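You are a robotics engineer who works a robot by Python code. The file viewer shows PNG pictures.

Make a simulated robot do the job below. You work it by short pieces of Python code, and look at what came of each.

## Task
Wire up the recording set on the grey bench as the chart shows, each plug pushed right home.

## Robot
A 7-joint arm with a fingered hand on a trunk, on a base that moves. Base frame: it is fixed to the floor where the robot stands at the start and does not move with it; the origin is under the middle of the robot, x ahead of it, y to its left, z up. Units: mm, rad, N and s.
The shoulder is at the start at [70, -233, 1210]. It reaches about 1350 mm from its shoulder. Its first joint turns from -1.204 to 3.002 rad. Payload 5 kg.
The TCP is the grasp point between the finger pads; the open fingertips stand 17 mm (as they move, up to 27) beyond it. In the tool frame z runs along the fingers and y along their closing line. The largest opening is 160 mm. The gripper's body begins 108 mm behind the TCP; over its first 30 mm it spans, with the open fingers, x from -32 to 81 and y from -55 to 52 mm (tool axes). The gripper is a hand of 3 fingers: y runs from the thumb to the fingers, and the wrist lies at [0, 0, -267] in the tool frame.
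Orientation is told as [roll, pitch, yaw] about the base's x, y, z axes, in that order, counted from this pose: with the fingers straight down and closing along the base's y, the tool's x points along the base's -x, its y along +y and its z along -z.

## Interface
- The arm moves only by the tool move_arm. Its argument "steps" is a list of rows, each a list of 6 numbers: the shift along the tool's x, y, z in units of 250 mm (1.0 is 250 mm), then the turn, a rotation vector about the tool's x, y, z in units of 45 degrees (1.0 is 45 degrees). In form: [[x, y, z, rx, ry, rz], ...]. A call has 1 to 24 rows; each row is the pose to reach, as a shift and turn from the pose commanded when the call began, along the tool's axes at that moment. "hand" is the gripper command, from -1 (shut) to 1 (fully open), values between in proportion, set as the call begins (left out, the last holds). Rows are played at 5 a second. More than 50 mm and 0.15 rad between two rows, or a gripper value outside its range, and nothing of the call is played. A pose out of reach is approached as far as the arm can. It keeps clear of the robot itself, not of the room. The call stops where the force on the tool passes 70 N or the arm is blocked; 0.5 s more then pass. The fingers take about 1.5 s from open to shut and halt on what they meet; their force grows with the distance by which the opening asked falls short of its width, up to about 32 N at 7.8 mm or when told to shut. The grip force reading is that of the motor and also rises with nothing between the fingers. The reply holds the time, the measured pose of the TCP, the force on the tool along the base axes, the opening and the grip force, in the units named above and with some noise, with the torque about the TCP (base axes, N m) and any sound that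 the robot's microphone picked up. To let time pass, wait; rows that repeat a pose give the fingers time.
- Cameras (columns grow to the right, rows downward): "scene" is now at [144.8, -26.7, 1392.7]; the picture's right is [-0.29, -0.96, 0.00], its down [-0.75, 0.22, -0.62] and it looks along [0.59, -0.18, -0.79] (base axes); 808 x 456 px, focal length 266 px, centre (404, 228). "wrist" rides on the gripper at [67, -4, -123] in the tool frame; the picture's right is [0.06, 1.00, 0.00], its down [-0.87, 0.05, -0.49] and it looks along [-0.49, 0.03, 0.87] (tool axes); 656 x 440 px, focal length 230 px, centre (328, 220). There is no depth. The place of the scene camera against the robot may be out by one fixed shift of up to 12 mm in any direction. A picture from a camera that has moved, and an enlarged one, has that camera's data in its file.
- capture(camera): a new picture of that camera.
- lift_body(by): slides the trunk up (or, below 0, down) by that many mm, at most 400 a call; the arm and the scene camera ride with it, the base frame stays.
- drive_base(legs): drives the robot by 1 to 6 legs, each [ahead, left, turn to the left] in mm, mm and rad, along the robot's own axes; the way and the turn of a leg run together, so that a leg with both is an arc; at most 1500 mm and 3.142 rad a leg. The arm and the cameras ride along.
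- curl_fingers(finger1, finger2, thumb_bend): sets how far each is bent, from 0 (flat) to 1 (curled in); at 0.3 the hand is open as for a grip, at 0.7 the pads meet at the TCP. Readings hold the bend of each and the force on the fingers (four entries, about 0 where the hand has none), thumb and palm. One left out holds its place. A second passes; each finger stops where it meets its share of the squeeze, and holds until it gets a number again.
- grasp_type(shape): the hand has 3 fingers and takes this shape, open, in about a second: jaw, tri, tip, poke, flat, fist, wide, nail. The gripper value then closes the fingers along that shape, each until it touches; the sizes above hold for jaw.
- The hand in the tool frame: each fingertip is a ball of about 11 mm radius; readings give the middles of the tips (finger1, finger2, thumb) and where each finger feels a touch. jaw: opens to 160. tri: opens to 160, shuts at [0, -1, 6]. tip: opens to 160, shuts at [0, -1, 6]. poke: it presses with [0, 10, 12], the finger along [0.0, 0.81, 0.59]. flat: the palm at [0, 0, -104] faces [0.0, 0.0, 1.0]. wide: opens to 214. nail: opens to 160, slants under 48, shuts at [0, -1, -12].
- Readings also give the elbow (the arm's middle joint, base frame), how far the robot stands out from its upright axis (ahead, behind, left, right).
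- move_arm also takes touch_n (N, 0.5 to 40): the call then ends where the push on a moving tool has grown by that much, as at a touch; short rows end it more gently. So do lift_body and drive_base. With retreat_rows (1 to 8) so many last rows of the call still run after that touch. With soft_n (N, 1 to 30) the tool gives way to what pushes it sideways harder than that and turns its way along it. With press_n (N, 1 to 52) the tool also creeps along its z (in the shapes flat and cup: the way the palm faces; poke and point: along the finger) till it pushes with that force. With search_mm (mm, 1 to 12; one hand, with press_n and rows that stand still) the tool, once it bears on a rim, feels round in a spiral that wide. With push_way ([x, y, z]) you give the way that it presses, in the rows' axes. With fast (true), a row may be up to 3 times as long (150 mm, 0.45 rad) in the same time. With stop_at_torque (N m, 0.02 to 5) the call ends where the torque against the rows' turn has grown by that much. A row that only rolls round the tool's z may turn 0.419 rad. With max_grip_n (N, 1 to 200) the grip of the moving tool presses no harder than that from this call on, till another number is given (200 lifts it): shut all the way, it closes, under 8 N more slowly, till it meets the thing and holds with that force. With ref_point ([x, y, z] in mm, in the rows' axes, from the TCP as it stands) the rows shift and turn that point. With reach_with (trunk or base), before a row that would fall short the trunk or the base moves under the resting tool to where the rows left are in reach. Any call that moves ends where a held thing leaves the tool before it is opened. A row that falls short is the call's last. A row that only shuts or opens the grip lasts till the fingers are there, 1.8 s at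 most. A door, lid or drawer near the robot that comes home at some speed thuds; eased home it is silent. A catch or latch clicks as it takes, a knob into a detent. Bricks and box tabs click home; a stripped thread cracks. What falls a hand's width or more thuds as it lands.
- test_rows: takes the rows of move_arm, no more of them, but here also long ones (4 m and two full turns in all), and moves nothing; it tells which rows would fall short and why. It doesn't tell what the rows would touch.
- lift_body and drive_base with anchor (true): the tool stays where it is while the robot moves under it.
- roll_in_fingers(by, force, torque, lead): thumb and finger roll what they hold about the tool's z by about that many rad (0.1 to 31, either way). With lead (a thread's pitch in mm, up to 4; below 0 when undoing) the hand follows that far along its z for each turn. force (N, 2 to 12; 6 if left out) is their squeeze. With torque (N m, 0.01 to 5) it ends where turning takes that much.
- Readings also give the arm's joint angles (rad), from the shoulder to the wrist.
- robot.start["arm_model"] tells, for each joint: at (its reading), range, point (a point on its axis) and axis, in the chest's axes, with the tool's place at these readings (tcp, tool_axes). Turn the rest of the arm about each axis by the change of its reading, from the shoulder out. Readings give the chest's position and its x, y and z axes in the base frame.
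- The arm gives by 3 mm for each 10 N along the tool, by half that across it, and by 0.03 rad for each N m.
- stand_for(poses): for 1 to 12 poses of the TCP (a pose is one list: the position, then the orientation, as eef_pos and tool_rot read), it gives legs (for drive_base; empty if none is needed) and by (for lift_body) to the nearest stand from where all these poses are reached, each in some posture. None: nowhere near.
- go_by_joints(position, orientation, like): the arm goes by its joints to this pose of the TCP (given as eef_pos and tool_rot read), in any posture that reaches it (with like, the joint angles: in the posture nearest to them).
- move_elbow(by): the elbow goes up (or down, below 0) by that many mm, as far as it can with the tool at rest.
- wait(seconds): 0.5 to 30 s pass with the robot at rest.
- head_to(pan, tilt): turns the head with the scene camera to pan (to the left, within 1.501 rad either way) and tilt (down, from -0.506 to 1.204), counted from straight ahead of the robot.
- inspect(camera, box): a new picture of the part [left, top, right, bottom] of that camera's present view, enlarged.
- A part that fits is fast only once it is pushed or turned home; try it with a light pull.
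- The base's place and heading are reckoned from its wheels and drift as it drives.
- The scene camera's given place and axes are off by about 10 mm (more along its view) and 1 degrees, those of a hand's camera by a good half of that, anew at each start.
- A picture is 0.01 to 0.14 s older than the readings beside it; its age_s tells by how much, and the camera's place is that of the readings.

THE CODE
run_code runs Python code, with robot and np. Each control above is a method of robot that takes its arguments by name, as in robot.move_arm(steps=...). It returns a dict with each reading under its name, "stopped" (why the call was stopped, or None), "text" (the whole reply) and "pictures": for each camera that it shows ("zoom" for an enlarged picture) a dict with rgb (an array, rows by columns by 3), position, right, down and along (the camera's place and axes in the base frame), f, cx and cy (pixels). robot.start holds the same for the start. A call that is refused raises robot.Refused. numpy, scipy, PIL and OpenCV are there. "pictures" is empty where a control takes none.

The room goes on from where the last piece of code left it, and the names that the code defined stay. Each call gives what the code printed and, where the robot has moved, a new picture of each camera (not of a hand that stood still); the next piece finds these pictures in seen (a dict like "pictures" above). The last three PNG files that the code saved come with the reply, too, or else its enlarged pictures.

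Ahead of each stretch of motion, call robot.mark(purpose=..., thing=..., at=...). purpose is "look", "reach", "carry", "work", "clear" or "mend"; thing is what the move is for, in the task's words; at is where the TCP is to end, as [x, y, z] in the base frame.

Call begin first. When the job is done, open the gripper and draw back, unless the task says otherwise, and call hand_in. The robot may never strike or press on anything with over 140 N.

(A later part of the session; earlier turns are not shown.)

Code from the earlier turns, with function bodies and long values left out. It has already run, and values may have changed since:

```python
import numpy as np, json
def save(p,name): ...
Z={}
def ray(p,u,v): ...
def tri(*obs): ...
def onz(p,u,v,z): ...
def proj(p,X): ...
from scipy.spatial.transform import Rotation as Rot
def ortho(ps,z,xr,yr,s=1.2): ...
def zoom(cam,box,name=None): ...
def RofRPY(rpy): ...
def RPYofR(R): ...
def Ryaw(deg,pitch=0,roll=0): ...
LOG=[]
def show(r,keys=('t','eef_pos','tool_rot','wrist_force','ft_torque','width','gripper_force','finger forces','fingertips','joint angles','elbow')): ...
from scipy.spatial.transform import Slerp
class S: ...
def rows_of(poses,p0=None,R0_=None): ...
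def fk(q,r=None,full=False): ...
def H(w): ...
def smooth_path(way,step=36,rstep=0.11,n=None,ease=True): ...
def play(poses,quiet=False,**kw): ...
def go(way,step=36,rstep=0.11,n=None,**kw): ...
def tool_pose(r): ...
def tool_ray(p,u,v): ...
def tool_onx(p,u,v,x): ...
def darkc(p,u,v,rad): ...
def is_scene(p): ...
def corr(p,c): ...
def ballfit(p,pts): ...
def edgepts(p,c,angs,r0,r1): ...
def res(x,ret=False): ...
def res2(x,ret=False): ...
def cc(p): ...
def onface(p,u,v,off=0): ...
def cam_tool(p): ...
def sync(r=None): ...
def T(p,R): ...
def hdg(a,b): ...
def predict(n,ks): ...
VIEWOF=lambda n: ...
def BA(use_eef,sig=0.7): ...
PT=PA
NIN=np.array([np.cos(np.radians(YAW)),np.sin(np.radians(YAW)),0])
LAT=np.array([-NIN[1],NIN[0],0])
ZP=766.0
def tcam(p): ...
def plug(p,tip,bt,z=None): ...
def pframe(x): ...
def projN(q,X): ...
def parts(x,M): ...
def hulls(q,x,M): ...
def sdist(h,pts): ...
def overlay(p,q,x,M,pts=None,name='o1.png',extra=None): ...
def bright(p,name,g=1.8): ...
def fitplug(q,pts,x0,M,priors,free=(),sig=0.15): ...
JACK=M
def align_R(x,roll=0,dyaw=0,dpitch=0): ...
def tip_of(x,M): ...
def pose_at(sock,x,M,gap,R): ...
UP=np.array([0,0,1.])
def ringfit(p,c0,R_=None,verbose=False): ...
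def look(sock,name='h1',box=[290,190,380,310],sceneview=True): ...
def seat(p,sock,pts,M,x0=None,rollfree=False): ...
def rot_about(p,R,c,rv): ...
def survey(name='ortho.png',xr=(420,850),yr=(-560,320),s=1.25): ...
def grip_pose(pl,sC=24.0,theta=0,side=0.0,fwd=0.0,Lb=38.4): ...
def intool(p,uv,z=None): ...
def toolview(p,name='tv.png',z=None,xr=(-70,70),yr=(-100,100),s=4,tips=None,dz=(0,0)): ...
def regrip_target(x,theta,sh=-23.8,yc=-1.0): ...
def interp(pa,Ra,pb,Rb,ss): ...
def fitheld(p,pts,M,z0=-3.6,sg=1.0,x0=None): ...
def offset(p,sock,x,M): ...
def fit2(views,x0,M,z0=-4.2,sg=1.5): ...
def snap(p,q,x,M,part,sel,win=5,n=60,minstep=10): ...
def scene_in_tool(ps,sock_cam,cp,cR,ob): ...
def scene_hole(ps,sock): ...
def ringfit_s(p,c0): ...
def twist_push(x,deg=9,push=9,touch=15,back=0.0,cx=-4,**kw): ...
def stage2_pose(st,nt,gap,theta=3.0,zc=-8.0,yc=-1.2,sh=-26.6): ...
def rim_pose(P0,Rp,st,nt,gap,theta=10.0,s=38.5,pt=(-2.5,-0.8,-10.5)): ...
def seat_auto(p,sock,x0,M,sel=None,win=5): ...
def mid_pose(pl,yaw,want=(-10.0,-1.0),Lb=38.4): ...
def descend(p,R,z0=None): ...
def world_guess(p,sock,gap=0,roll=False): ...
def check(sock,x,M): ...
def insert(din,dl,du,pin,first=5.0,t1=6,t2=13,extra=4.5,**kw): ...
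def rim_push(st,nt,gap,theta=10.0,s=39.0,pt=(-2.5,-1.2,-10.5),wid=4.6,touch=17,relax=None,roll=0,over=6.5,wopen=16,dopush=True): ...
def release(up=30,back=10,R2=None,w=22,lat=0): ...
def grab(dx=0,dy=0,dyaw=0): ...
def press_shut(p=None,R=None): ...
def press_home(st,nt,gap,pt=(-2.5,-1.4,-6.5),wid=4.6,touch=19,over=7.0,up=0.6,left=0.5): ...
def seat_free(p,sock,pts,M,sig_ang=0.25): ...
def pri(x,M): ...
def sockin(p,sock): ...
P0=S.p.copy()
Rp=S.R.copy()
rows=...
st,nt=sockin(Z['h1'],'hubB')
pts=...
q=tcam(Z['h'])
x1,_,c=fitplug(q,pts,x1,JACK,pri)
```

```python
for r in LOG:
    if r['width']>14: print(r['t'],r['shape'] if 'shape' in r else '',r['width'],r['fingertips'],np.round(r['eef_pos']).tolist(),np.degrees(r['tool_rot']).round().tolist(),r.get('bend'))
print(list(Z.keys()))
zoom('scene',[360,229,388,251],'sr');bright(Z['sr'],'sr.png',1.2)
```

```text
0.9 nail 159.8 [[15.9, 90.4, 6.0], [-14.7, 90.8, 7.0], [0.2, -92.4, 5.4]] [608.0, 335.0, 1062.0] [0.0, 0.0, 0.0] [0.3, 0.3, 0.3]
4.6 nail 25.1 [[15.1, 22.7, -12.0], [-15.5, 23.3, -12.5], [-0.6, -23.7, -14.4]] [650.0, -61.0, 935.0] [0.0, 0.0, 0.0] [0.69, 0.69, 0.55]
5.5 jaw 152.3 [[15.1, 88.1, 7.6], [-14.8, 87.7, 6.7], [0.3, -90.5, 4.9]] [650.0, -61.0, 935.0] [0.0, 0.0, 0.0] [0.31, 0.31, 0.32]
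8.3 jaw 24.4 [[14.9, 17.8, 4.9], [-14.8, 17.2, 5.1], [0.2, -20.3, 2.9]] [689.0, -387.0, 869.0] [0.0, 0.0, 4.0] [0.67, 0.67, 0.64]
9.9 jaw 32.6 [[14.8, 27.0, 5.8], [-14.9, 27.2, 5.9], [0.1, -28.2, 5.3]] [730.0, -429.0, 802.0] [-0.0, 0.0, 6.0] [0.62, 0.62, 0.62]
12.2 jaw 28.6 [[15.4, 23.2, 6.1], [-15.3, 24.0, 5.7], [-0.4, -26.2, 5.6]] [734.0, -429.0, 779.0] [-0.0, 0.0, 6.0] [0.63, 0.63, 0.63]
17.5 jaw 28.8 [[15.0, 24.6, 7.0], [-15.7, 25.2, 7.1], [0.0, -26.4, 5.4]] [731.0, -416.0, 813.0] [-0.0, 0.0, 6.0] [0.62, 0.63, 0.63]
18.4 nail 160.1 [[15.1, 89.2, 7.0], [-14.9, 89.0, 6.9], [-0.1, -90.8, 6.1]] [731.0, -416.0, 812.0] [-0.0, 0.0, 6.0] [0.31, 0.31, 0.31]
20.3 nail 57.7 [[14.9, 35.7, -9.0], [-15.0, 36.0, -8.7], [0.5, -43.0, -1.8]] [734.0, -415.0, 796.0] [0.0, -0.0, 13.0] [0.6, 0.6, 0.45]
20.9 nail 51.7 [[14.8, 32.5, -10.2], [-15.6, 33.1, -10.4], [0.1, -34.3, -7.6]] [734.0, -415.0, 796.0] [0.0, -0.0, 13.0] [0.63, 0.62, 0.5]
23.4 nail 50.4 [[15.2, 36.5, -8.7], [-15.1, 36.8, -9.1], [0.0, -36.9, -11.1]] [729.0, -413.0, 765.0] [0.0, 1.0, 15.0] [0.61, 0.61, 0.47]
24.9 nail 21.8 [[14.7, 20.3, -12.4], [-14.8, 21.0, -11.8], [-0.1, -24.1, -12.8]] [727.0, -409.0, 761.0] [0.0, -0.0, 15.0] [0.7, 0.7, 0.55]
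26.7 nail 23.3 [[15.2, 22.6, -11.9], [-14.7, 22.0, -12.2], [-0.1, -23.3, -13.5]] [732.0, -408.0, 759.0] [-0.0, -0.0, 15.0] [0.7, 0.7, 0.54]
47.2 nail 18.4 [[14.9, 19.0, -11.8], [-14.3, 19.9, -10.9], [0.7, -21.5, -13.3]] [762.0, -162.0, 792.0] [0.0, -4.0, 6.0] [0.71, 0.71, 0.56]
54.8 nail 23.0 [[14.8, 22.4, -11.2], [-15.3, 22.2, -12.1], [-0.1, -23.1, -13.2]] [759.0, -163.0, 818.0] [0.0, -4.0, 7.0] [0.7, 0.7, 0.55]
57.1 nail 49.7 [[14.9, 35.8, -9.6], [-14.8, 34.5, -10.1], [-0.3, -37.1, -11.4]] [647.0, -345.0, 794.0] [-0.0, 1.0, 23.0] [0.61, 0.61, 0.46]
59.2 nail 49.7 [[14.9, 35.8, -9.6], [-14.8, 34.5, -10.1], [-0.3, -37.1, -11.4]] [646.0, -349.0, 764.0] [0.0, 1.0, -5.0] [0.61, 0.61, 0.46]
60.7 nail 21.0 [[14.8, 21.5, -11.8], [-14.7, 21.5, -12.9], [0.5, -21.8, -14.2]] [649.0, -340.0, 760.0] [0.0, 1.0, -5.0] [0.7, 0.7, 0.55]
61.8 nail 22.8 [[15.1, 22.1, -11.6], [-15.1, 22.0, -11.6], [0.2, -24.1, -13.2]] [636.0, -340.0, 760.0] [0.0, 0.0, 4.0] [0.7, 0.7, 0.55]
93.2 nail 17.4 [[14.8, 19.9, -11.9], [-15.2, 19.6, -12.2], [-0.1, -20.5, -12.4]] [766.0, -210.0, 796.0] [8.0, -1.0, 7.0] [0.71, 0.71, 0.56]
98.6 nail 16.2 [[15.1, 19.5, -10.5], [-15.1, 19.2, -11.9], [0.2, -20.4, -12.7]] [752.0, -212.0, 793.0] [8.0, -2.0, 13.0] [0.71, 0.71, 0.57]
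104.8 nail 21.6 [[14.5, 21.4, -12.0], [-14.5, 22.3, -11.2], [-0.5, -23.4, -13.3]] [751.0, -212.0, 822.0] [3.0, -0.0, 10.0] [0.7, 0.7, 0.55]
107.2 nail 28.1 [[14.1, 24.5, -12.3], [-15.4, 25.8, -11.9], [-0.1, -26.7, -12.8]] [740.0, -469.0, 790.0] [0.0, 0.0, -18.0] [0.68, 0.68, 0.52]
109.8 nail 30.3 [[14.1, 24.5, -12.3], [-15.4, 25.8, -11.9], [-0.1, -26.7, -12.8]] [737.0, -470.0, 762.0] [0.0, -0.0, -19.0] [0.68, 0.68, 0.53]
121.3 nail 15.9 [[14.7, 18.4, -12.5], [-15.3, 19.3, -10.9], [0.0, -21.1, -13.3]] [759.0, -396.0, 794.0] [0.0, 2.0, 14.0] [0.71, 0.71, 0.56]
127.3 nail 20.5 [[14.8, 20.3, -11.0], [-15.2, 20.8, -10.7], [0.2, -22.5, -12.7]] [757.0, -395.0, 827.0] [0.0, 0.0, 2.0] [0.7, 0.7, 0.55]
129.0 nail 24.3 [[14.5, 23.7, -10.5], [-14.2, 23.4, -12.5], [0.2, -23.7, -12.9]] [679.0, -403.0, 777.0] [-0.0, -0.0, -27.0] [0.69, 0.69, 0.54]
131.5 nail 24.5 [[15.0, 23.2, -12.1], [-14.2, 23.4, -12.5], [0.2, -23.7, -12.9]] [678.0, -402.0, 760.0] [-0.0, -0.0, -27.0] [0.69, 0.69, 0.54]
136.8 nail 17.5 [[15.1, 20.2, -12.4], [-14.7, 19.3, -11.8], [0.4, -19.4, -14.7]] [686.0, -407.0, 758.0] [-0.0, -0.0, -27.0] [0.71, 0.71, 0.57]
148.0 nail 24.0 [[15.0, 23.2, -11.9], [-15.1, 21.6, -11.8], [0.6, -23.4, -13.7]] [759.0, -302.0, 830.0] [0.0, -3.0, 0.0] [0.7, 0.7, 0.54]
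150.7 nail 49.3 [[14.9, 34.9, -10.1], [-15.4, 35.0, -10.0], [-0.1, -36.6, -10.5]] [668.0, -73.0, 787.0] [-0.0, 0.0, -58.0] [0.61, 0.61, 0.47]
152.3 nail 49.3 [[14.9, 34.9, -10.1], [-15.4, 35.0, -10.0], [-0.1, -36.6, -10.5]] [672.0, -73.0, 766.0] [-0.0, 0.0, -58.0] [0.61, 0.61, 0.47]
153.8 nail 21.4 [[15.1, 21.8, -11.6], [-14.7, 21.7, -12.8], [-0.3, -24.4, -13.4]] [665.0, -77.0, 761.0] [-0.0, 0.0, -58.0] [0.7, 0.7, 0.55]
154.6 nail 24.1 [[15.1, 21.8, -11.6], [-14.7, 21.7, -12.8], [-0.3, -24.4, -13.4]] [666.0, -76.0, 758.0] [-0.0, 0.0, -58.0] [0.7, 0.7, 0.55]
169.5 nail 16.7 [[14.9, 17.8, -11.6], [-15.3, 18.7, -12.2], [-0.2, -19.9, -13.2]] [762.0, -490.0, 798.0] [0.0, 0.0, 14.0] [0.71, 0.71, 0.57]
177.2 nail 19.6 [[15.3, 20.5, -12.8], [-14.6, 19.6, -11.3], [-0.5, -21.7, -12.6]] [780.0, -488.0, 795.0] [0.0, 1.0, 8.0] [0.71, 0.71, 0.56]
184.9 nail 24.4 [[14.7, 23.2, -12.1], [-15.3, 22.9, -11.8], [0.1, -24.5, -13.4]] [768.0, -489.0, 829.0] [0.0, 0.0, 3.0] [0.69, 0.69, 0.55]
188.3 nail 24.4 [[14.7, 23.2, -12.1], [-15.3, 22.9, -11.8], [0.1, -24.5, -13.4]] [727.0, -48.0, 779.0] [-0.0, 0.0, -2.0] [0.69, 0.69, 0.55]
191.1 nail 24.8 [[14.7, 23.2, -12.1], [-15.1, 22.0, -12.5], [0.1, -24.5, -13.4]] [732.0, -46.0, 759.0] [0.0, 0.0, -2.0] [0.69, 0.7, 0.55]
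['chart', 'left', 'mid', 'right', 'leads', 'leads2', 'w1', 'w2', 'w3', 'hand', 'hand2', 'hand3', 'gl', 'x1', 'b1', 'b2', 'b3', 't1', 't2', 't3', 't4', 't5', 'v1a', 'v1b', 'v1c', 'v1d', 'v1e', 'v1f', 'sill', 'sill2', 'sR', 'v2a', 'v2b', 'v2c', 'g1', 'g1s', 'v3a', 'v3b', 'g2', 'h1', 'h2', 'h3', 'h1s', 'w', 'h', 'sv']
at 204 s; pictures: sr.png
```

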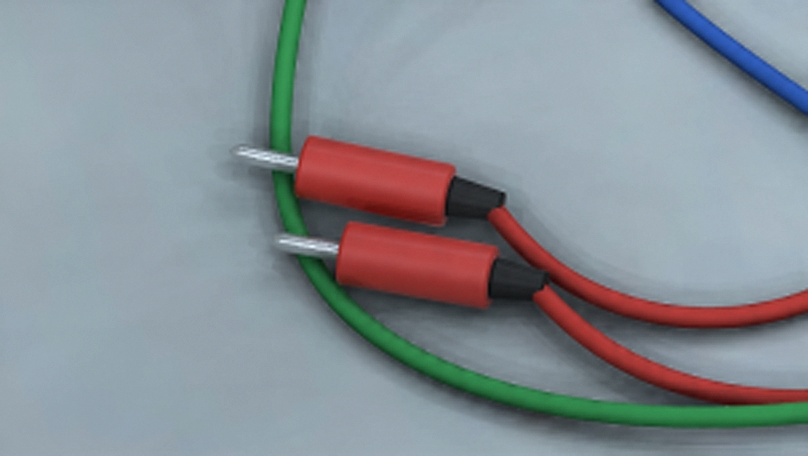

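```python
r1=plug(Z['sr'],(234,152),(503,203));r2=plug(Z['sr'],(276,241),(547,282))
u1=(r1[0]-r1[1]);u1/=np.linalg.norm(u1);n1=np.array([u1[1],-u1[0],0])
print('r2 tip, boot in r1 frame',[(round((p-r1[0])@u1,1),round((p-r1[0])@n1,1)) for p in r2])
h1=hdg(*r1)
def fpose(mid,yaw,roll,fy=44,fz=-7.5,pitch=0):
    R=Ryaw(yaw,pitch,roll);return mid-R@np.array([0,fy,fz]),R
mid=r1[0]-u1*(13.3+20)-n1*9.5;mid[2]=760+19+14
ph,Rh=fpose(mid,h1+9,-8);print(ph,np.degrees(RPYofR(Rh)))
print('thumb',ph+Rh@np.array([0,-46,-9]),'f2',ph+Rh@np.array([-15,44,-7.5]))
pc,Rc=T(ph,Rh)
print(robot.test_rows(steps=rows_of([(S.p+UP*35-NIN*15,S.R),(pc,Rc),(pc+n1*40-UP*20,Ryaw(30,0,-8))]))['text'])
```

```text
tip [627.  -56.8 766. ] boot [ 601.1 -102.4  766. ] len 52.4 hdg 60.4
tip [604.6 -60.2 766. ] boot [ 581.5 -105.9  766. ] len 51.2 hdg 63.2
r2 tip, boot in r1 frame [(np.float64(-14.0), np.float64(-17.8)), (np.float64(-65.2), np.float64(-15.3))]
[643.59438471 -97.92378031 791.51570029] [-8.          0.         69.40418496]
thumb [ 684.65964732 -114.7043611   806.65030684] f2 [607.96295281 -67.17631683 793.01388281]
every row is in reach
fingertips at the last pose, as now bent (base frame): [[662.0, -119.0, 780.0], [686.0, -101.0, 782.0], [685.0, -131.0, 785.0]]
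at 204 s; pictures: scene, wrist
```

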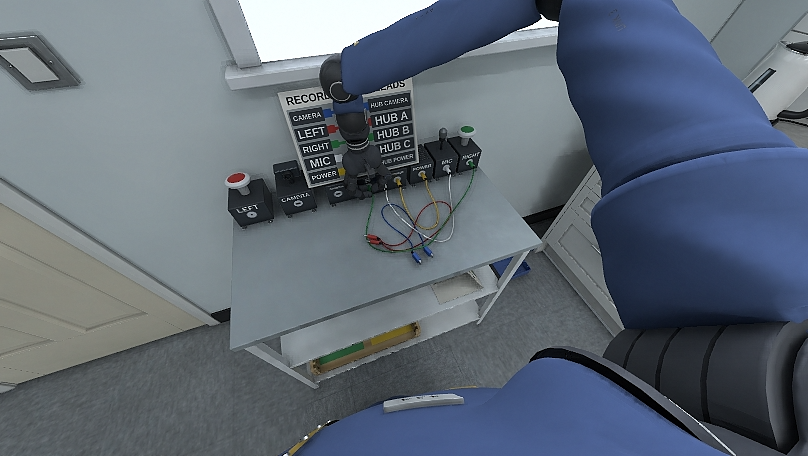

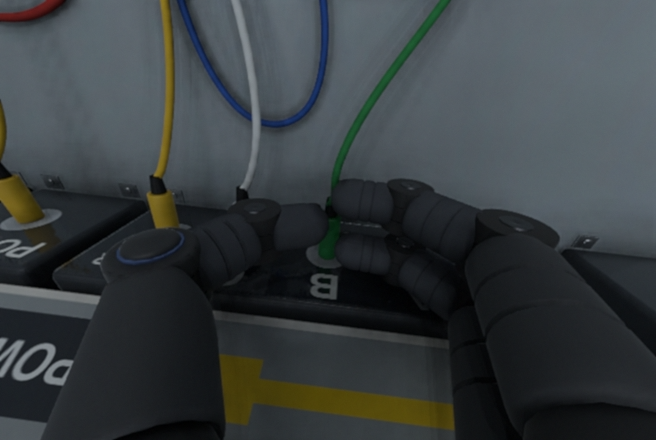

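```python
r=release(up=30,back=14,w=21)
S.thing='red lead plug'
pc,Rc=T(ph,Rh)
robot.mark(purpose='reach',thing=S.thing,at=[float(v) for v in pc])
pm=S.p+(pc-S.p)*0.55;pm[2]=826
r=go([(pm,interp(S.p,S.R,pc,Rc,(.5,))[0][1]),(pc,Rc)],step=30,rstep=0.13,hand=H(66))
print(sync())
Z['w']=S.w;zoom('wrist',[340,150,460,270],'g1');bright(Z['g1'],'g1.png',1.5)
sc=cc(robot.capture(camera='scene')['pictures']['scene']);zoom('scene',[345,205,405,255],'g1s');bright(Z['g1s'],'g1s.png',1.3)
```

```text
stopped: None
t=205.0; eef_pos=[750.7, -110.1, 829.1]; tool_rot=[-0.082, -0.025, 0.091]; wrist_force=[0.4, -0.1, 0.8]; ft_torque=[0.03, -0.01, 0.02]; width=20.7; gripper_force=0.2; finger forces=[0.0, 0.0, 0.1, 0.0, 0.0, 0.0]; fingertips=[[15.7, 20.1, -12.0], [-15.3, 20.8, -11.7], [0.7, -23.1, -13.8]]; joint angles=[1.895, 0.429, -2.084, 1.829, -1.211, 0.14, 1.262]; elbow=[573.3, -435.8, 1357.6]
cmd [ 751.9 -111.3  828.7] [-4.79 -1.51  7.23] meas-cmd [-1.2  1.2  0.4] [ 0.09  0.09 -2.01]
EXTRA ["joints allow a turn about the tool's z of: [1.745, -4.363]"]
stopped: None
t=207.5; eef_pos=[643.1, -99.5, 792.0]; tool_rot=[-0.136, -0.004, 1.187]; wrist_force=[-0.3, -0.2, -0.4]; ft_torque=[0.01, 0.05, 0.04]; width=65.9; gripper_force=0.0; finger forces=[0.0, 0.0, 0.0, 0.0, 0.0, 0.0]; fingertips=[[14.9, 44.2, 1.3], [-14.8, 44.1, 2.3], [0.3, -45.2, -0.5]]; joint angles=[1.923, 0.435, -2.175, 2.133, -1.084, -0.087, 0.426]; elbow=[567.7, -440.3, 1373.4]
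cmd [644.9 -99.7 791.1] [-7.94 -0.25 69.69] meas-cmd [-1.8  0.2  0.9] [ 0.03  0.14 -1.68]
EXTRA ["joints allow a turn about the tool's z of: [2.618, -3.491]"]
(array([644. , -99.4, 790.7]), array([-8.1 , -0.22, 69.56]))
at 207 s; pictures: scene, wrist, g1.png, g1s.png
```

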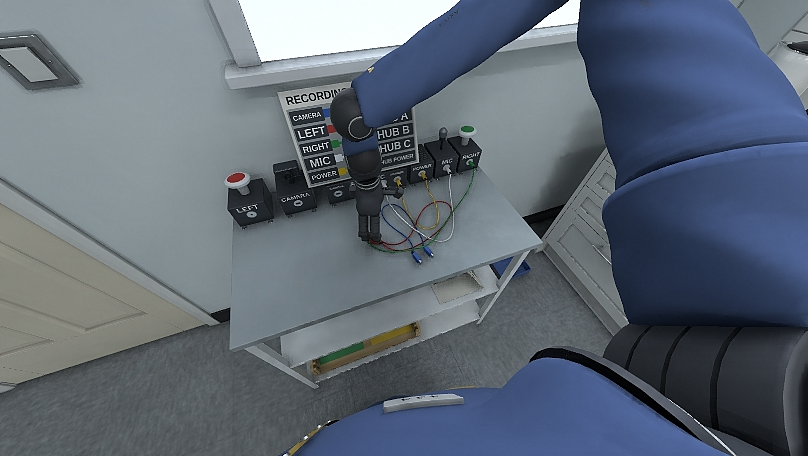

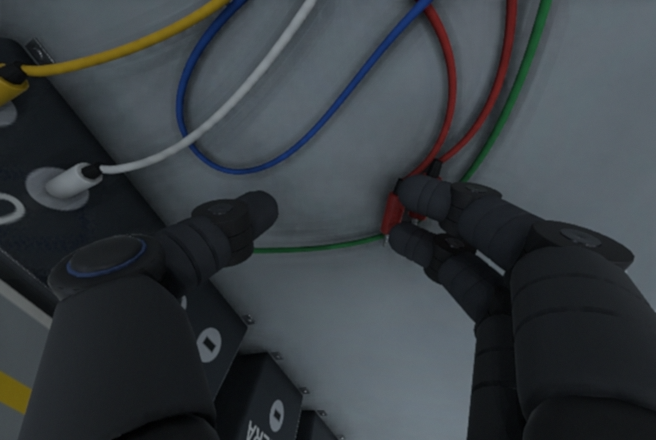

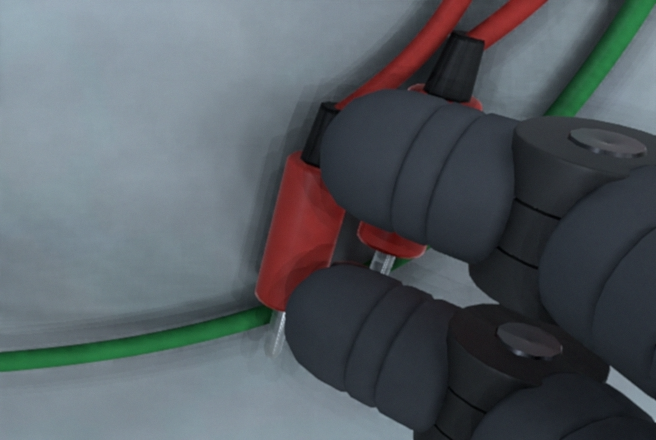

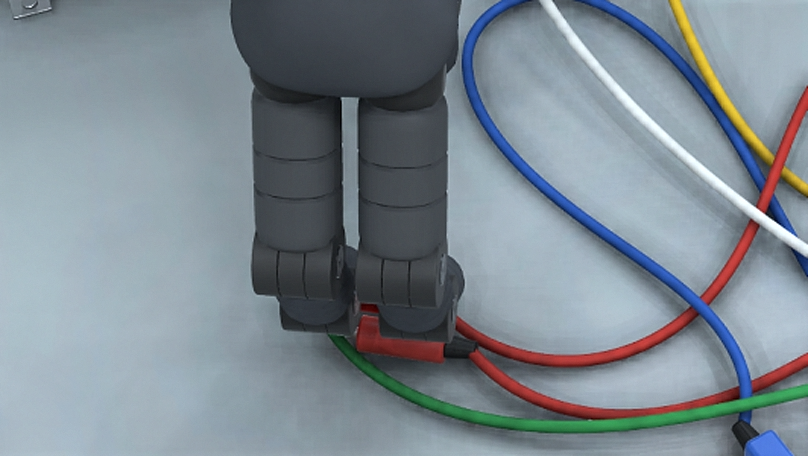

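```python
q=tcam(Z['g1']);cp,cR=cam_tool(Z['g1'])
def fit_on_bench(p,pts,M,x0,zw=None):
    zw=ZP if zw is None else zw
    q=tcam(p);cp,cR=cam_tool(p)
    def pri(x,M):
        c,u,n,w=pframe(x);return [((cp+cR@c)[2]-zw)/0.3,((cR@u)[2])/0.02]
    x,_,c=fitplug(q,pts,x0,M,pri);overlay(p,q,x,M,pts);c_,u,n,w=pframe(x)
    sh=cp+cR@c_;uw=cR@u;print('shoulder',sh.round(1),'hdg',np.degrees(np.arctan2(uw[1],uw[0])).round(1),'cost',round(c,1),'tool',x[:3].round(1),np.degrees(x[3:]).round(1));return sh,uw,x
def x_from(sh,uw,cp,cR):
    c=cR.T@(sh-cp);u=cR.T@uw;return np.r_[c,np.arctan2(-u[1],-u[0]),np.arcsin(u[2])]
pts=dict(body=[(287,158),(275,210),(263,260),(256,293),(268,308),(344,213),(333,255)],pin=[(277,315),(269,355),(286,320)],boot=[(321,104),(311,130),(303,155),(335,103)])
sh1,uw1,_=fit_on_bench(Z['g1'],pts,JACK,x_from(r1[0]-u1*13.3,u1,cp,cR))
pts=dict(body=[(358,236),(372,250),(395,257),(418,257),(410,88),(480,103)],pin=[(375,256),(394,258),(369,269)],boot=[(452,33),(438,60),(426,85),(484,42),(478,72),(473,95)])
u2=(r2[0]-r2[1]);u2/=np.linalg.norm(u2)
sh2,uw2,_=fit_on_bench(Z['g1'],pts,JACK,x_from(r2[0]-u2*13.3,u2,cp,cR))
nw=np.array([uw1[1],-uw1[0],0])
for t in S.last['fingertips']:
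    w=cp+cR@np.array(t);print(w.round(1),'along',((w-sh1)@uw1).round(1),'n',((w-sh1)@nw).round(1),'h',(w[2]-760).round(1))
print('r2 shoulder',((sh2-sh1)@uw1).round(1),((sh2-sh1)@nw).round(1),'rear',((sh2-28.4*uw2-sh1)@nw).round(1))
for px in [(0,362),(150,342),(265,317),(420,250),(555,110)]:
    g=onz(cc(Z['g1']),*px,762.2);print('green',g.round(1),((g-sh1)@uw1).round(1),((g-sh1)@nw).round(1))
```

```text
shoulder [618.7 -65.8 766.1] hdg 65.8 cost 13.8 tool [-21.5  39.1  19.5] [2.1 0.5]
shoulder [598.7 -72.7 765.9] hdg 63.0 cost 7.6 tool [-7.6 55.  17.5] [4.9 0.5]
[598.  -96.8 783.3] along -36.8 n -6.2 h 23.3
[609.4 -69.3 782.5] along -7.1 n -7.1 h 22.5
[ 685.3 -116.5  797.4] along -18.8 n 81.5 h 37.4
r2 shoulder -14.5 -15.5 rear -16.8
green [680.7 -62.1 762.2] 28.8 55.0
green [647.7 -59.6 762.2] 17.5 23.9
green [623.7 -60.1 762.2] 7.2 2.2
green [593.1 -67.9 762.2] -12.5 -22.5
green [568.7 -89.2 762.2] -41.9 -36.0
at 207 s; pictures: o1.png
```

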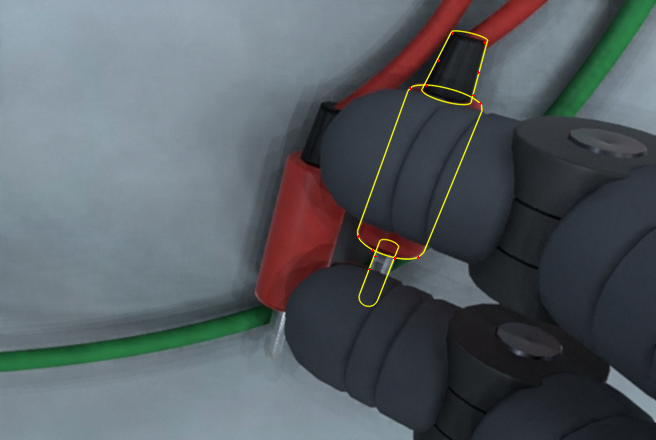

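```python
ft=np.array([[15,44.15,1.8],[-15,44.15,1.8]])
def pose_from_tips(f1,f2,roll):
    d=f2-f1;yaw=np.degrees(np.arctan2(d[1],d[0]));pit=-np.degrees(np.arctan2(d[2],np.hypot(d[0],d[1])))
    R=Ryaw(yaw,pit,roll);return (f1+f2)/2-R@ft.mean(0),R
W=lambda a,n,h:np.r_[(sh1+uw1*a+nw*n)[:2],760+h]
keys=[(W(-35.5,-6.3,21.8),W(-5.9,-10.8,20.6)),(W(-35,-6,19.6),W(-5.4,-11,18.3)),(W(-35,-4,17.8),W(-5.2,-7.8,15.9)),(W(-35,-2,15.3),W(-5.1,-4.4,13.8)),(W(-35,0.5,13.2),W(-5,-0.6,12.9))]
f1e,f2e=np.array([628.7,-102.2,772.7]),np.array([653.7,-85.3,772.7])
pe,Re=pose_from_tips(f1e,f2e,-8);rows=[pose_from_tips(a,b,-8) for a,b in keys]
m0=(keys[-1][0]+keys[-1][1])/2;m1=(f1e+f2e)/2;sl=Slerp([0,1],Rot.from_matrix([rows[-1][1],Re]))
for s in np.linspace(0,1,9)[1:]:
    R_=sl(s).as_matrix();m=m0+(m1-m0)*s+np.array([0,2.5,0])*np.sin(np.pi*s)*0;rows.append((m-R_@ft.mean(0),R_))
rows=[T(*w) for w in rows]
for w in rows: print(w[0].round(1),np.degrees(RPYofR(w[1])).round(1),(w[0]+w[1]@ft[1]).round(1))
robot.mark(purpose='work',thing='red lead plug, slid clear of its twin',at=[float(v) for v in rows[-1][0]])
r=play(rows,touch_n=3)
print(sync())
zoom('wrist',[330,140,470,280],'g1');bright(Z['g1'],'g1.png',1.5)
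zoom('scene',[345,205,405,255],'g1s');bright(Z['g1s'],'g1s.png',1.3)
```

```text
[645.  -94.1 789.4] [-7.8  2.2 74.5] [607.7 -67.3 781.1]
[645.5 -92.9 787.1] [-7.8  2.4 75.5] [607.7 -66.8 778.8]
[647.4 -95.4 785. ] [-7.8  3.6 73.2] [610.7 -67.9 776.4]
[649.2 -98.5 782.7] [-7.8  2.8 70.5] [613.9 -69.2 774.3]
[ 651.2 -101.8  781.2] [-7.8  0.5 68. ] [617.3 -70.7 773.4]
[ 653.7 -105.9  781.2] [-7.9  0.5 63.8] [622.2 -72.4 773.4]
[ 655.9 -109.9  781.1] [-7.9  0.4 59.5] [627.  -74.2 773.4]
[ 657.9 -113.8  781.1] [-7.9  0.4 55.3] [631.7 -76.  773.3]
[ 659.8 -117.6  781. ] [-7.9  0.3 51.1] [636.4 -77.9 773.3]
[ 661.4 -121.1  781. ] [-7.9  0.2 46.9] [641.1 -79.9 773.3]
[ 662.9 -124.5  780.9] [-7.9  0.2 42.6] [645.7 -81.9 773.3]
[ 664.3 -127.8  780.9] [-7.9  0.1 38.4] [650.2 -84.  773.2]
[ 665.4 -130.8  780.8] [-7.8  0.1 34.2] [654.7 -86.1 773.2]
stopped: stopped in row 5: the force on the tool changed by as much as was asked; the commanded pose now lies on the row's line, as far along as the tool got
t=209.1; eef_pos=[647.2, -94.8, 784.1]; tool_rot=[-0.133, 0.054, 1.215]; wrist_force=[-0.1, 0.3, 0.1]; ft_torque=[-0.05, -0.01, 0.04]; width=65.8; gripper_force=0.0; finger forces=[0.0, 0.2, 0.0, 0.1, 0.0, 0.0]; fingertips=[[14.8, 42.7, 2.2], [-14.8, 44.1, 2.3], [0.3, -45.2, -0.5]]; joint angles=[1.909, 0.391, -2.176, 2.096, -1.117, -0.059, 0.405]; elbow=[577.7, -418.1, 1370.2]
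cmd [647.2 -94.8 784.1] [-7.62  3.09 69.61] meas-cmd [0. 0. 0.] [0. 0. 0.]
EXTRA ["joints allow a turn about the tool's z of: [2.618, -3.491]", "stopped in row 5: the force on the tool changed by as much as was asked; the commanded pose now lies on the row's line, as far along as the tool got"]
(array([645.7, -95.8, 783.3]), array([-7.86,  3.08, 71.2 ]))
at 209 s; pictures: scene, wrist, g1.png, g1s.png
```

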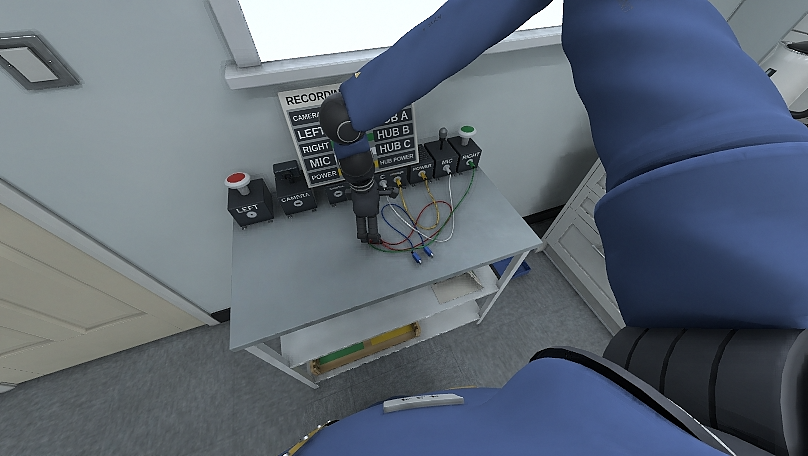

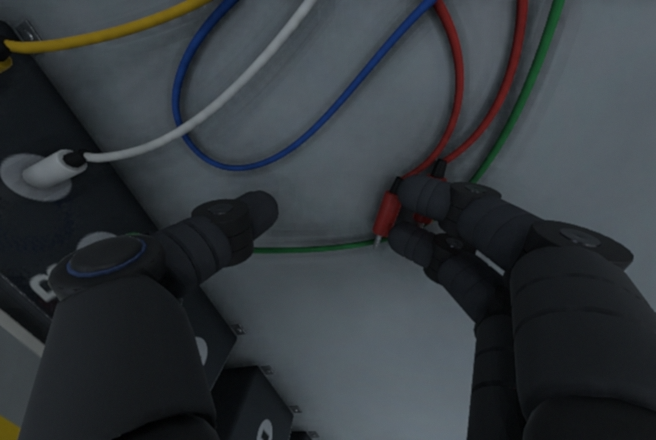

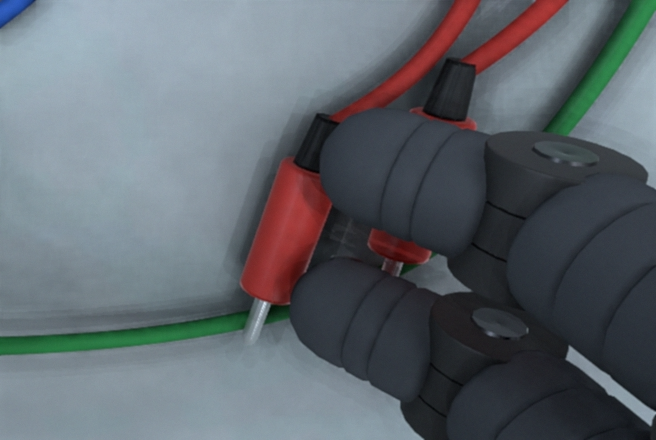

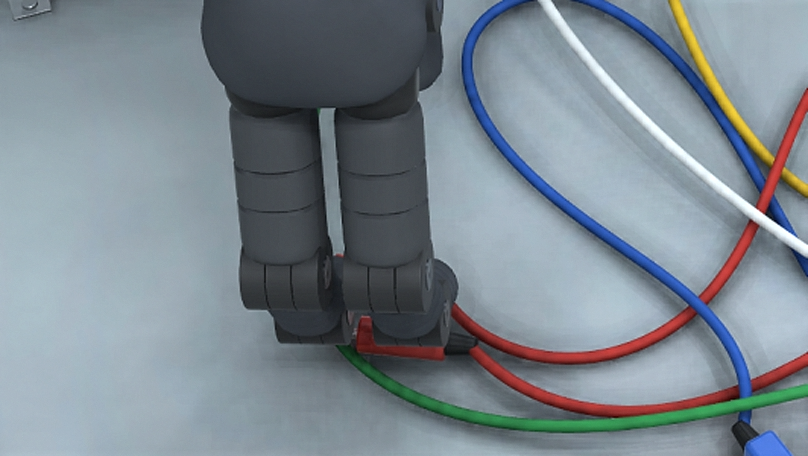

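```python
rows=[pose_from_tips(a,b,-8) for a,b in keys[3:]]
for s in np.linspace(0,1,9)[1:]:
    R_=sl(s).as_matrix();m=m0+(m1-m0)*s;rows.append((m-R_@ft.mean(0),R_))
rows=[T(*w) for w in rows]
r=play(rows,touch_n=5)
print(sync())
zoom('wrist',[330,140,470,280],'g1');bright(Z['g1'],'g1.png',1.5)
survey(xr=(520,760),yr=(-260,0),s=3.0)
```

```text
stopped: None
t=211.7; eef_pos=[666.2, -130.6, 781.5]; tool_rot=[-0.135, 0.0, 0.555]; wrist_force=[1.0, 0.3, 0.2]; ft_torque=[-0.01, 0.03, 0.02]; width=65.8; gripper_force=0.0; finger forces=[0.0, 0.1, 0.0, 0.0, 0.1, 0.0]; fingertips=[[15.1, 44.1, 2.1], [-14.8, 44.1, 2.3], [0.3, -45.2, -0.5]]; joint angles=[1.885, 0.456, -2.155, 2.046, -1.168, -0.021, 0.963]; elbow=[567.7, -451.7, 1354.3]
cmd [ 666.1 -129.5  781.3] [-7.81  0.15 32.46] meas-cmd [ 0.1 -1.1  0.2] [ 0.15 -0.09 -0.66]
EXTRA ["joints allow a turn about the tool's z of: [2.094, -4.014]"]
(array([ 665.8, -129.6,  781.3]), array([-7.88, -0.11, 33.48]))
at 212 s; pictures: scene, wrist, g1.png, ortho.png
```

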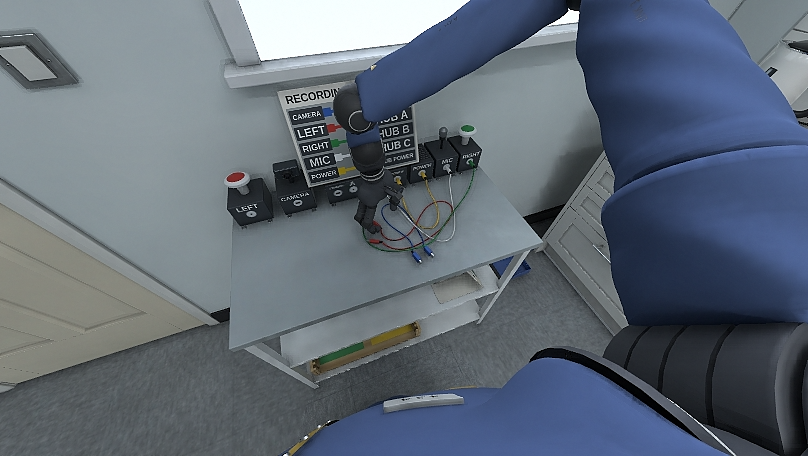

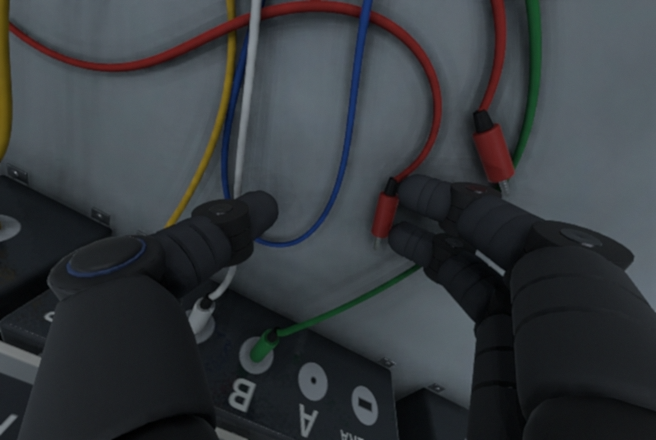

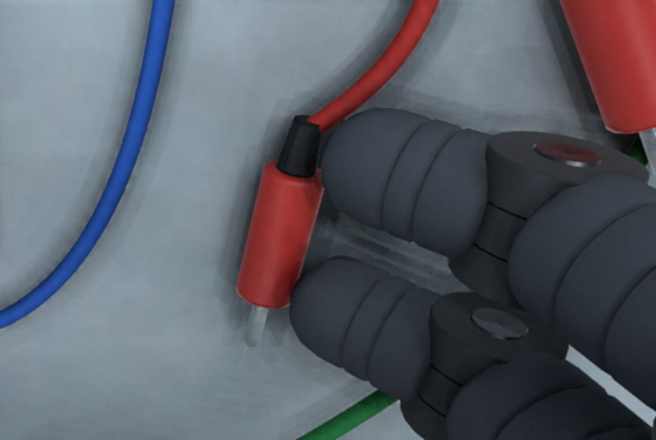

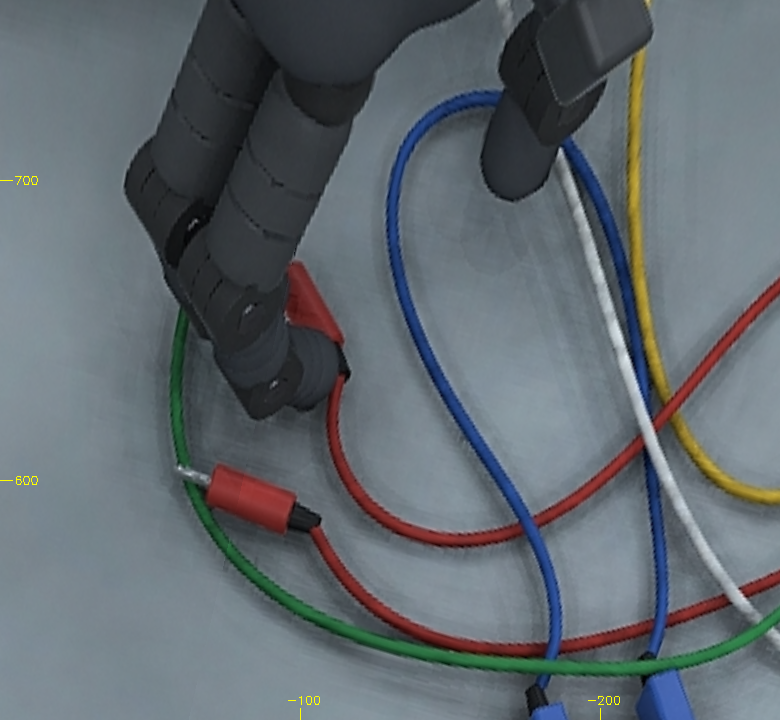

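```python
cp,cR=cam_tool(Z['g1'])
pts=dict(body=[(262,170),(250,230),(237,288),(250,301),(272,307),(288,302),(322,200),(306,258)],pin=[(252,312),(245,342),(267,315),(259,343)],boot=[(294,120),(286,140),(279,162),(320,135),(317,160),(305,116)])
shA,uA,_=fit_on_bench(Z['g1'],pts,JACK,x_from(np.array([667.5,-96.3,766]),np.array([.883,.469,0]),cp,cR))
def grip_pose(sh,u,theta=3,sx=-27,yc=-3,z=776,roll=0):
    hd=np.degrees(np.arctan2(u[1],u[0]));R=Ryaw(hd+theta,0,roll);R0=Ryaw(hd+theta)
    p=sh-14*u-R0@np.array([sx+14,yc,0]);p[2]=z;return p,R
pg,Rg=T(*grip_pose(shA,uA));print(pg,np.degrees(RPYofR(Rg)))
robot.mark(purpose='reach',thing=S.thing,at=[float(v) for v in np.r_[pg[:2],759]])
rows=interp(S.p,S.R,pg,Rg,(.45,.85,1))
rows=[(rows[0][0]+UP*6,rows[0][1]),(rows[1][0]+UP*3,rows[1][1]),rows[2]]
r=play(rows,hand=H(22))
print(sync())
zoom('wrist',[295,170,375,280],'g1');bright(Z['g1'],'g1.png',1.5);toolview(S.w)
```

```text
shoulder [666.3 -95.2 765.8] hdg 29.0 cost 15.1 tool [-18.5  30.7  11.6] [2.9 0. ]
[ 641.55867928 -105.95245251  775.95262114] [ 0.05550135  0.26465476 30.98849517]
stopped: None
t=212.9; eef_pos=[640.8, -105.7, 774.0]; tool_rot=[0.002, 0.002, 0.523]; wrist_force=[-0.1, 0.0, -0.3]; ft_torque=[0.03, -0.01, 0.0]; width=28.5; gripper_force=0.1; finger forces=[0.1, 0.0, 0.0, 0.0, 0.0, 0.1]; fingertips=[[14.9, 22.6, -11.7], [-15.2, 23.6, -12.6], [-0.1, -27.7, -12.9]]; joint angles=[1.848, 0.504, -2.112, 2.061, -1.107, 0.03, 0.972]; elbow=[563.3, -478.4, 1330.0]
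cmd [ 641.6 -106.   776. ] [ 0.06  0.26 30.99] meas-cmd [-0.8  0.3 -2. ] [ 0.13 -0.1  -1.02]
EXTRA ["joints allow a turn about the tool's z of: [2.094, -4.014]"]
(array([ 642.4, -106.1,  774.7]), array([-0.19, -0.25, 31.5 ]))
at 213 s; pictures: scene, wrist, o1.png, g1.png, tv.png
```

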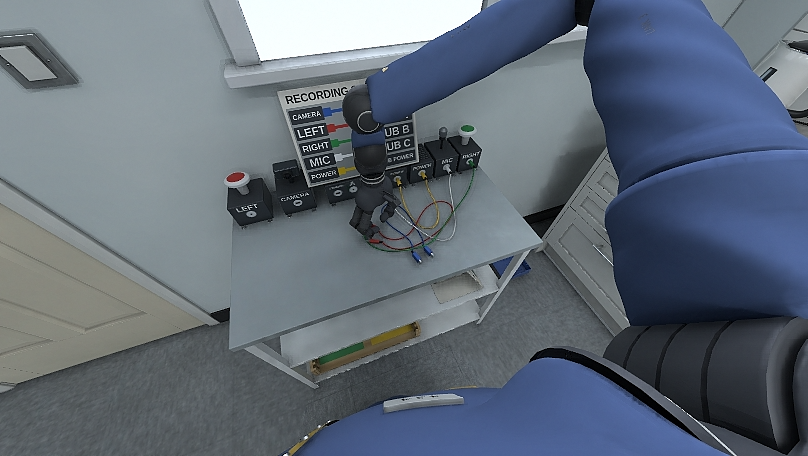

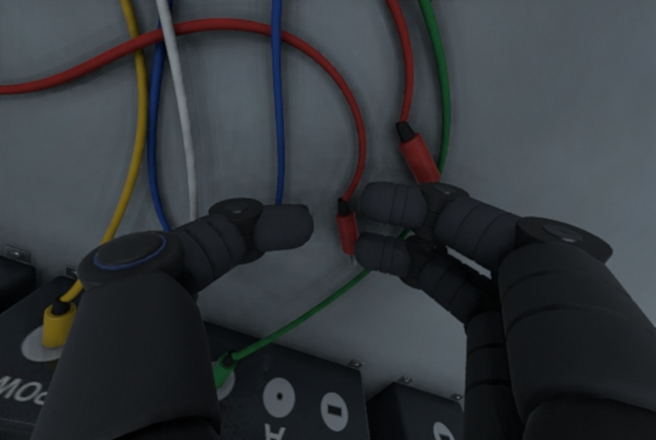

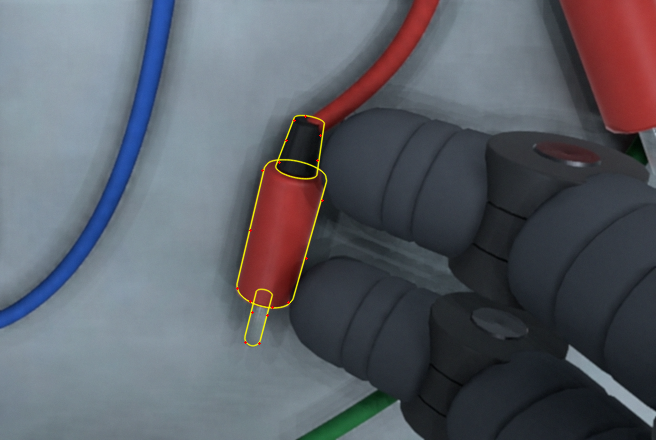

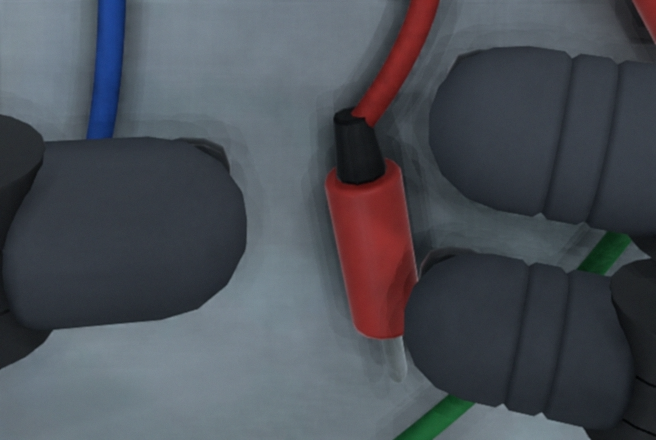

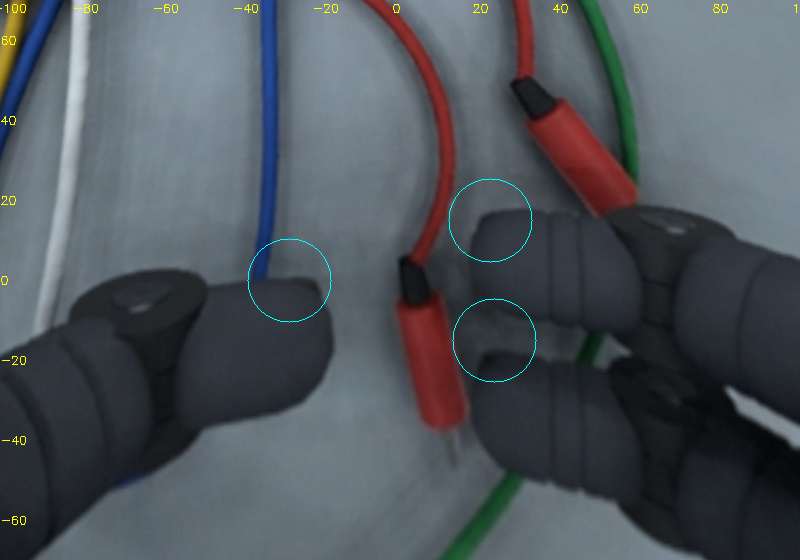

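```python
cp,cR=cam_tool(Z['g1'])
pts=dict(body=[(326,182),(338,245),(353,325),(368,337),(390,338),(402,168),(409,220),(415,265)],pin=[(386,345),(394,378),(404,350),(402,381)],boot=[(334,118),(336,150),(338,175),(378,138),(384,165),(352,109)])
shA,uA,xA=fit_on_bench(Z['g1'],pts,JACK,np.r_[-32,10,9,-.2,0])
pg,Rg=grip_pose(shA,uA,theta=2);print(pg,np.degrees(RPYofR(Rg)))
for nm,p in (('r2 sh',sh2),('r2 rear',sh2-28.4*uw2),('r2 tip',sh2+13*uw2)): print(nm,(Rg.T@(p-pg)).round(1))
for px in [(280,200),(276,100),(400,235),(350,278),(350,190),(360,150)]:
    print(px,(Rg.T@(onz(cc(S.w),*px,762.2)-pg)).round(1))
print(robot.wait.__doc__ if False else '')
```

```text
shoulder [663.2 -80.4 765.9] hdg 44.2 cost 9.7 tool [-30.9  12.1   8.8] [-14.3   0.2]
[641.7684447 -97.1183264 776.       ] [ 0.         0.        46.1691761]
r2 sh [13.5 47.6 10.3]
r2 rear [40.5 38.6 10.6]
r2 tip [ 1.2 51.7 10.2]
(280, 200) [ 16.5 -39.8  13.7]
(276, 100) [ 69.2 -25.4  13.9]
(400, 235) [-24.6  31.5  13.9]
(350, 278) [-56.2  -7.3  13.6]
(350, 190) [14.3  3.4 13.9]
(360, 150) [36.6 12.5 14. ]
at 213 s; pictures: o1.png
```

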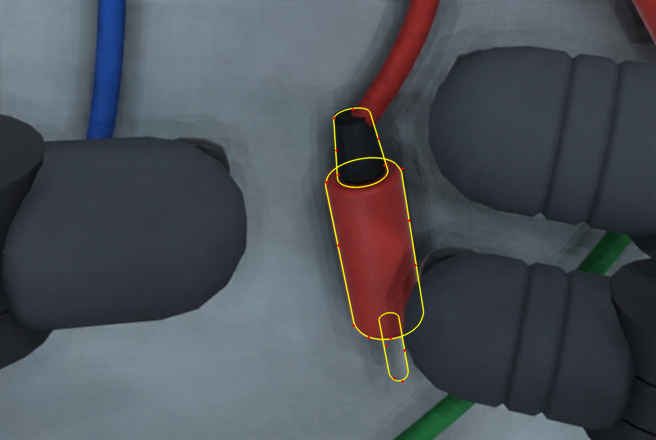

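```python
def grab2(pg,Rg,zs=(774,771.5,768,765,763,761.5,760.2,759,758,757),ss=(.45,.85,1),shut=True):
    pc,Rc=T(pg,Rg);zoff=float(np.clip(S.dp[2],-1.5,2.5))
    ss=list(ss)+[1]*(len(zs)-len(ss))
    r=play([(np.r_[pp[:2],z+zoff],RR_) for (pp,RR_),z in zip(interp(S.p,S.R,pc,Rc,ss),zs)],touch_n=3)
    if not shut or r['eef_pos'][2]>763.5: return r
    return play([(S.p-UP*0.8,S.R)]*6,hand=-1,max_grip_n=5,press_n=3)
pg,Rg=grip_pose(shA,uA,theta=3,sx=-27.2,yc=-2.2,roll=4)
pg=pg+Ryaw(47)[:,1]*0.5
r=grab2(pg,Rg)
zoom('wrist',[305,190,365,275],'h');bright(Z['h'],'h.png',1.5)
```

```text
stopped: stopped in row 10: the force on the tool changed by as much as was asked; the commanded pose now lies on the row's line, as far along as the tool got
t=215.8; eef_pos=[641.8, -96.9, 760.1]; tool_rot=[0.074, 0.01, 0.797]; wrist_force=[-0.1, 1.4, 1.0]; ft_torque=[-0.01, -0.02, 0.0]; width=21.4; gripper_force=0.0; finger forces=[0.0, 0.0, 0.1, 0.0, 1.0, 0.1]; fingertips=[[15.0, 21.8, -11.9], [-15.3, 20.3, -11.8], [0.1, -23.0, -13.4]]; joint angles=[1.827, 0.508, -2.128, 2.019, -1.054, 0.082, 0.658]; elbow=[564.6, -476.9, 1321.0]
cmd [641.8 -96.9 760.1] [ 4.24  0.57 45.66] meas-cmd [0. 0. 0.] [0. 0. 0.]
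EXTRA ['touch: [-, -, [0.1, -24.1, -1.4]]', "joints allow a turn about the tool's z of: [2.443, -3.665]", "stopped in row 10: the force on the tool changed by as much as was asked; the commanded pose now lies on the row's line, as far along as the tool got"]
stopped: None
t=217.8; eef_pos=[640.7, -97.0, 759.4]; tool_rot=[0.075, 0.01, 0.797]; wrist_force=[0.5, -0.1, 2.0]; ft_torque=[0.04, -0.07, -0.02]; width=4.2; gripper_force=4.3; finger forces=[0.1, 2.1, 0.0, 0.0, 5.1, 0.1]; fingertips=[[14.3, 7.2, -11.3], [-14.6, 13.4, -11.8], [0.4, -17.2, -12.4]]; joint angles=[1.826, 0.508, -2.128, 2.021, -1.054, 0.08, 0.66]; elbow=[565.5, -479.5, 1318.5]
cmd [640.7 -97.  759.4] [ 4.3   0.57 45.66] meas-cmd [0. 0. 0.] [0. 0. 0.]
EXTRA ['mean force: [-0.18, 0.05, 2.49]', 'touch: [-, [-16.8, 7.1, -8.2], [-1.3, -10.6, -8.3]]', "joints allow a turn about the tool's z of: [2.443, -3.665]"]
at 218 s; pictures: scene, wrist, h.png
```

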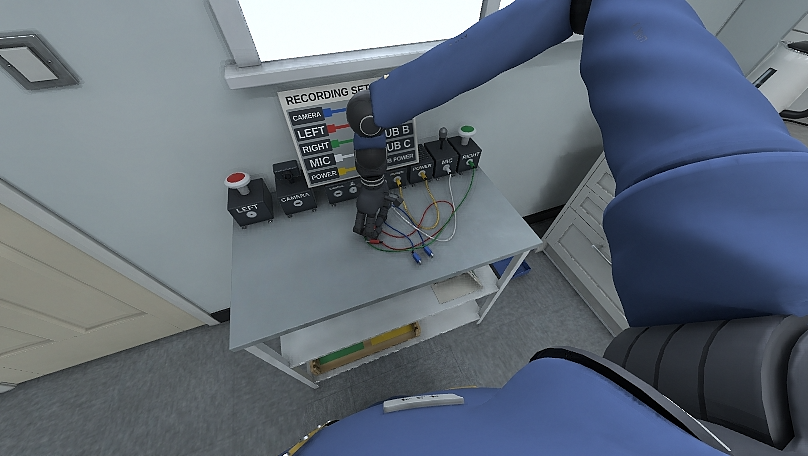

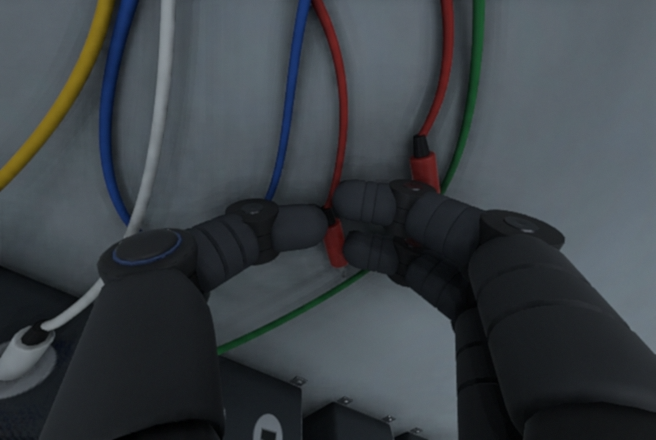

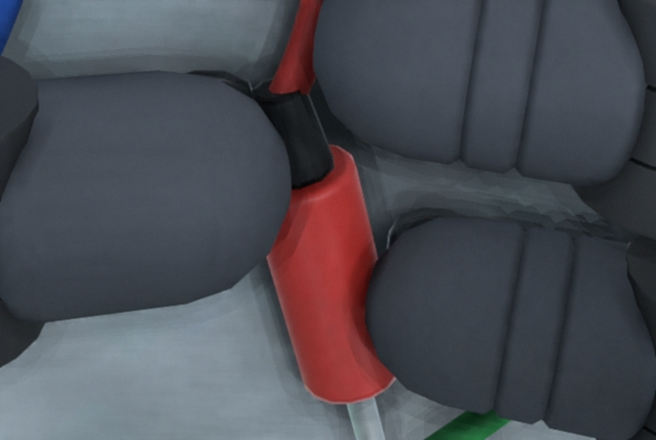

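```python
pts=dict(body=[(270,262),(288,330),(306,390),(325,402),(350,403),(378,393),(354,162),(366,210),(375,245)],pin=[(350,410),(357,435),(378,405),(384,435)],boot=[(256,100),(312,108),(328,150)])
x=fitheld(Z['h'],pts,JACK,z0=-6.5,sg=1.0,x0=np.r_[-28,2,-6,-0.25,0.03])
P0=S.p.copy();R0=S.R.copy()
xg=np.r_[-29,3,-3.8,np.radians(-13),0.02]
Rg=align_R(xg,roll=0,dyaw=5);pg,_=pose_at(PT['LEFT'],xg,JACK,14,Rg);pg,Rg=T(pg,Rg);print(pg,np.degrees(RPYofR(Rg)))
print(robot.test_rows(steps=rows_of([(P0+UP*40,R0),(pg,Rg),(pg+NIN*30,Ryaw(8))]))['text'])
```

```text
shoulder [-29.4   4.1  -5.7] angles [-16.1   3. ] tip [-42.2   7.8  -5. ] cost 6.1
[710.76856281 245.07125597 800.8798785 ] [ -2.14125364  -4.04866662 -48.97032424]
every row is in reach
fingertips at the last pose, as now bent (base frame): [[716.0, 241.0, 813.0], [728.0, 269.0, 814.0], [745.0, 239.0, 813.0]]
at 222 s; pictures: scene, wrist, o1.png
```

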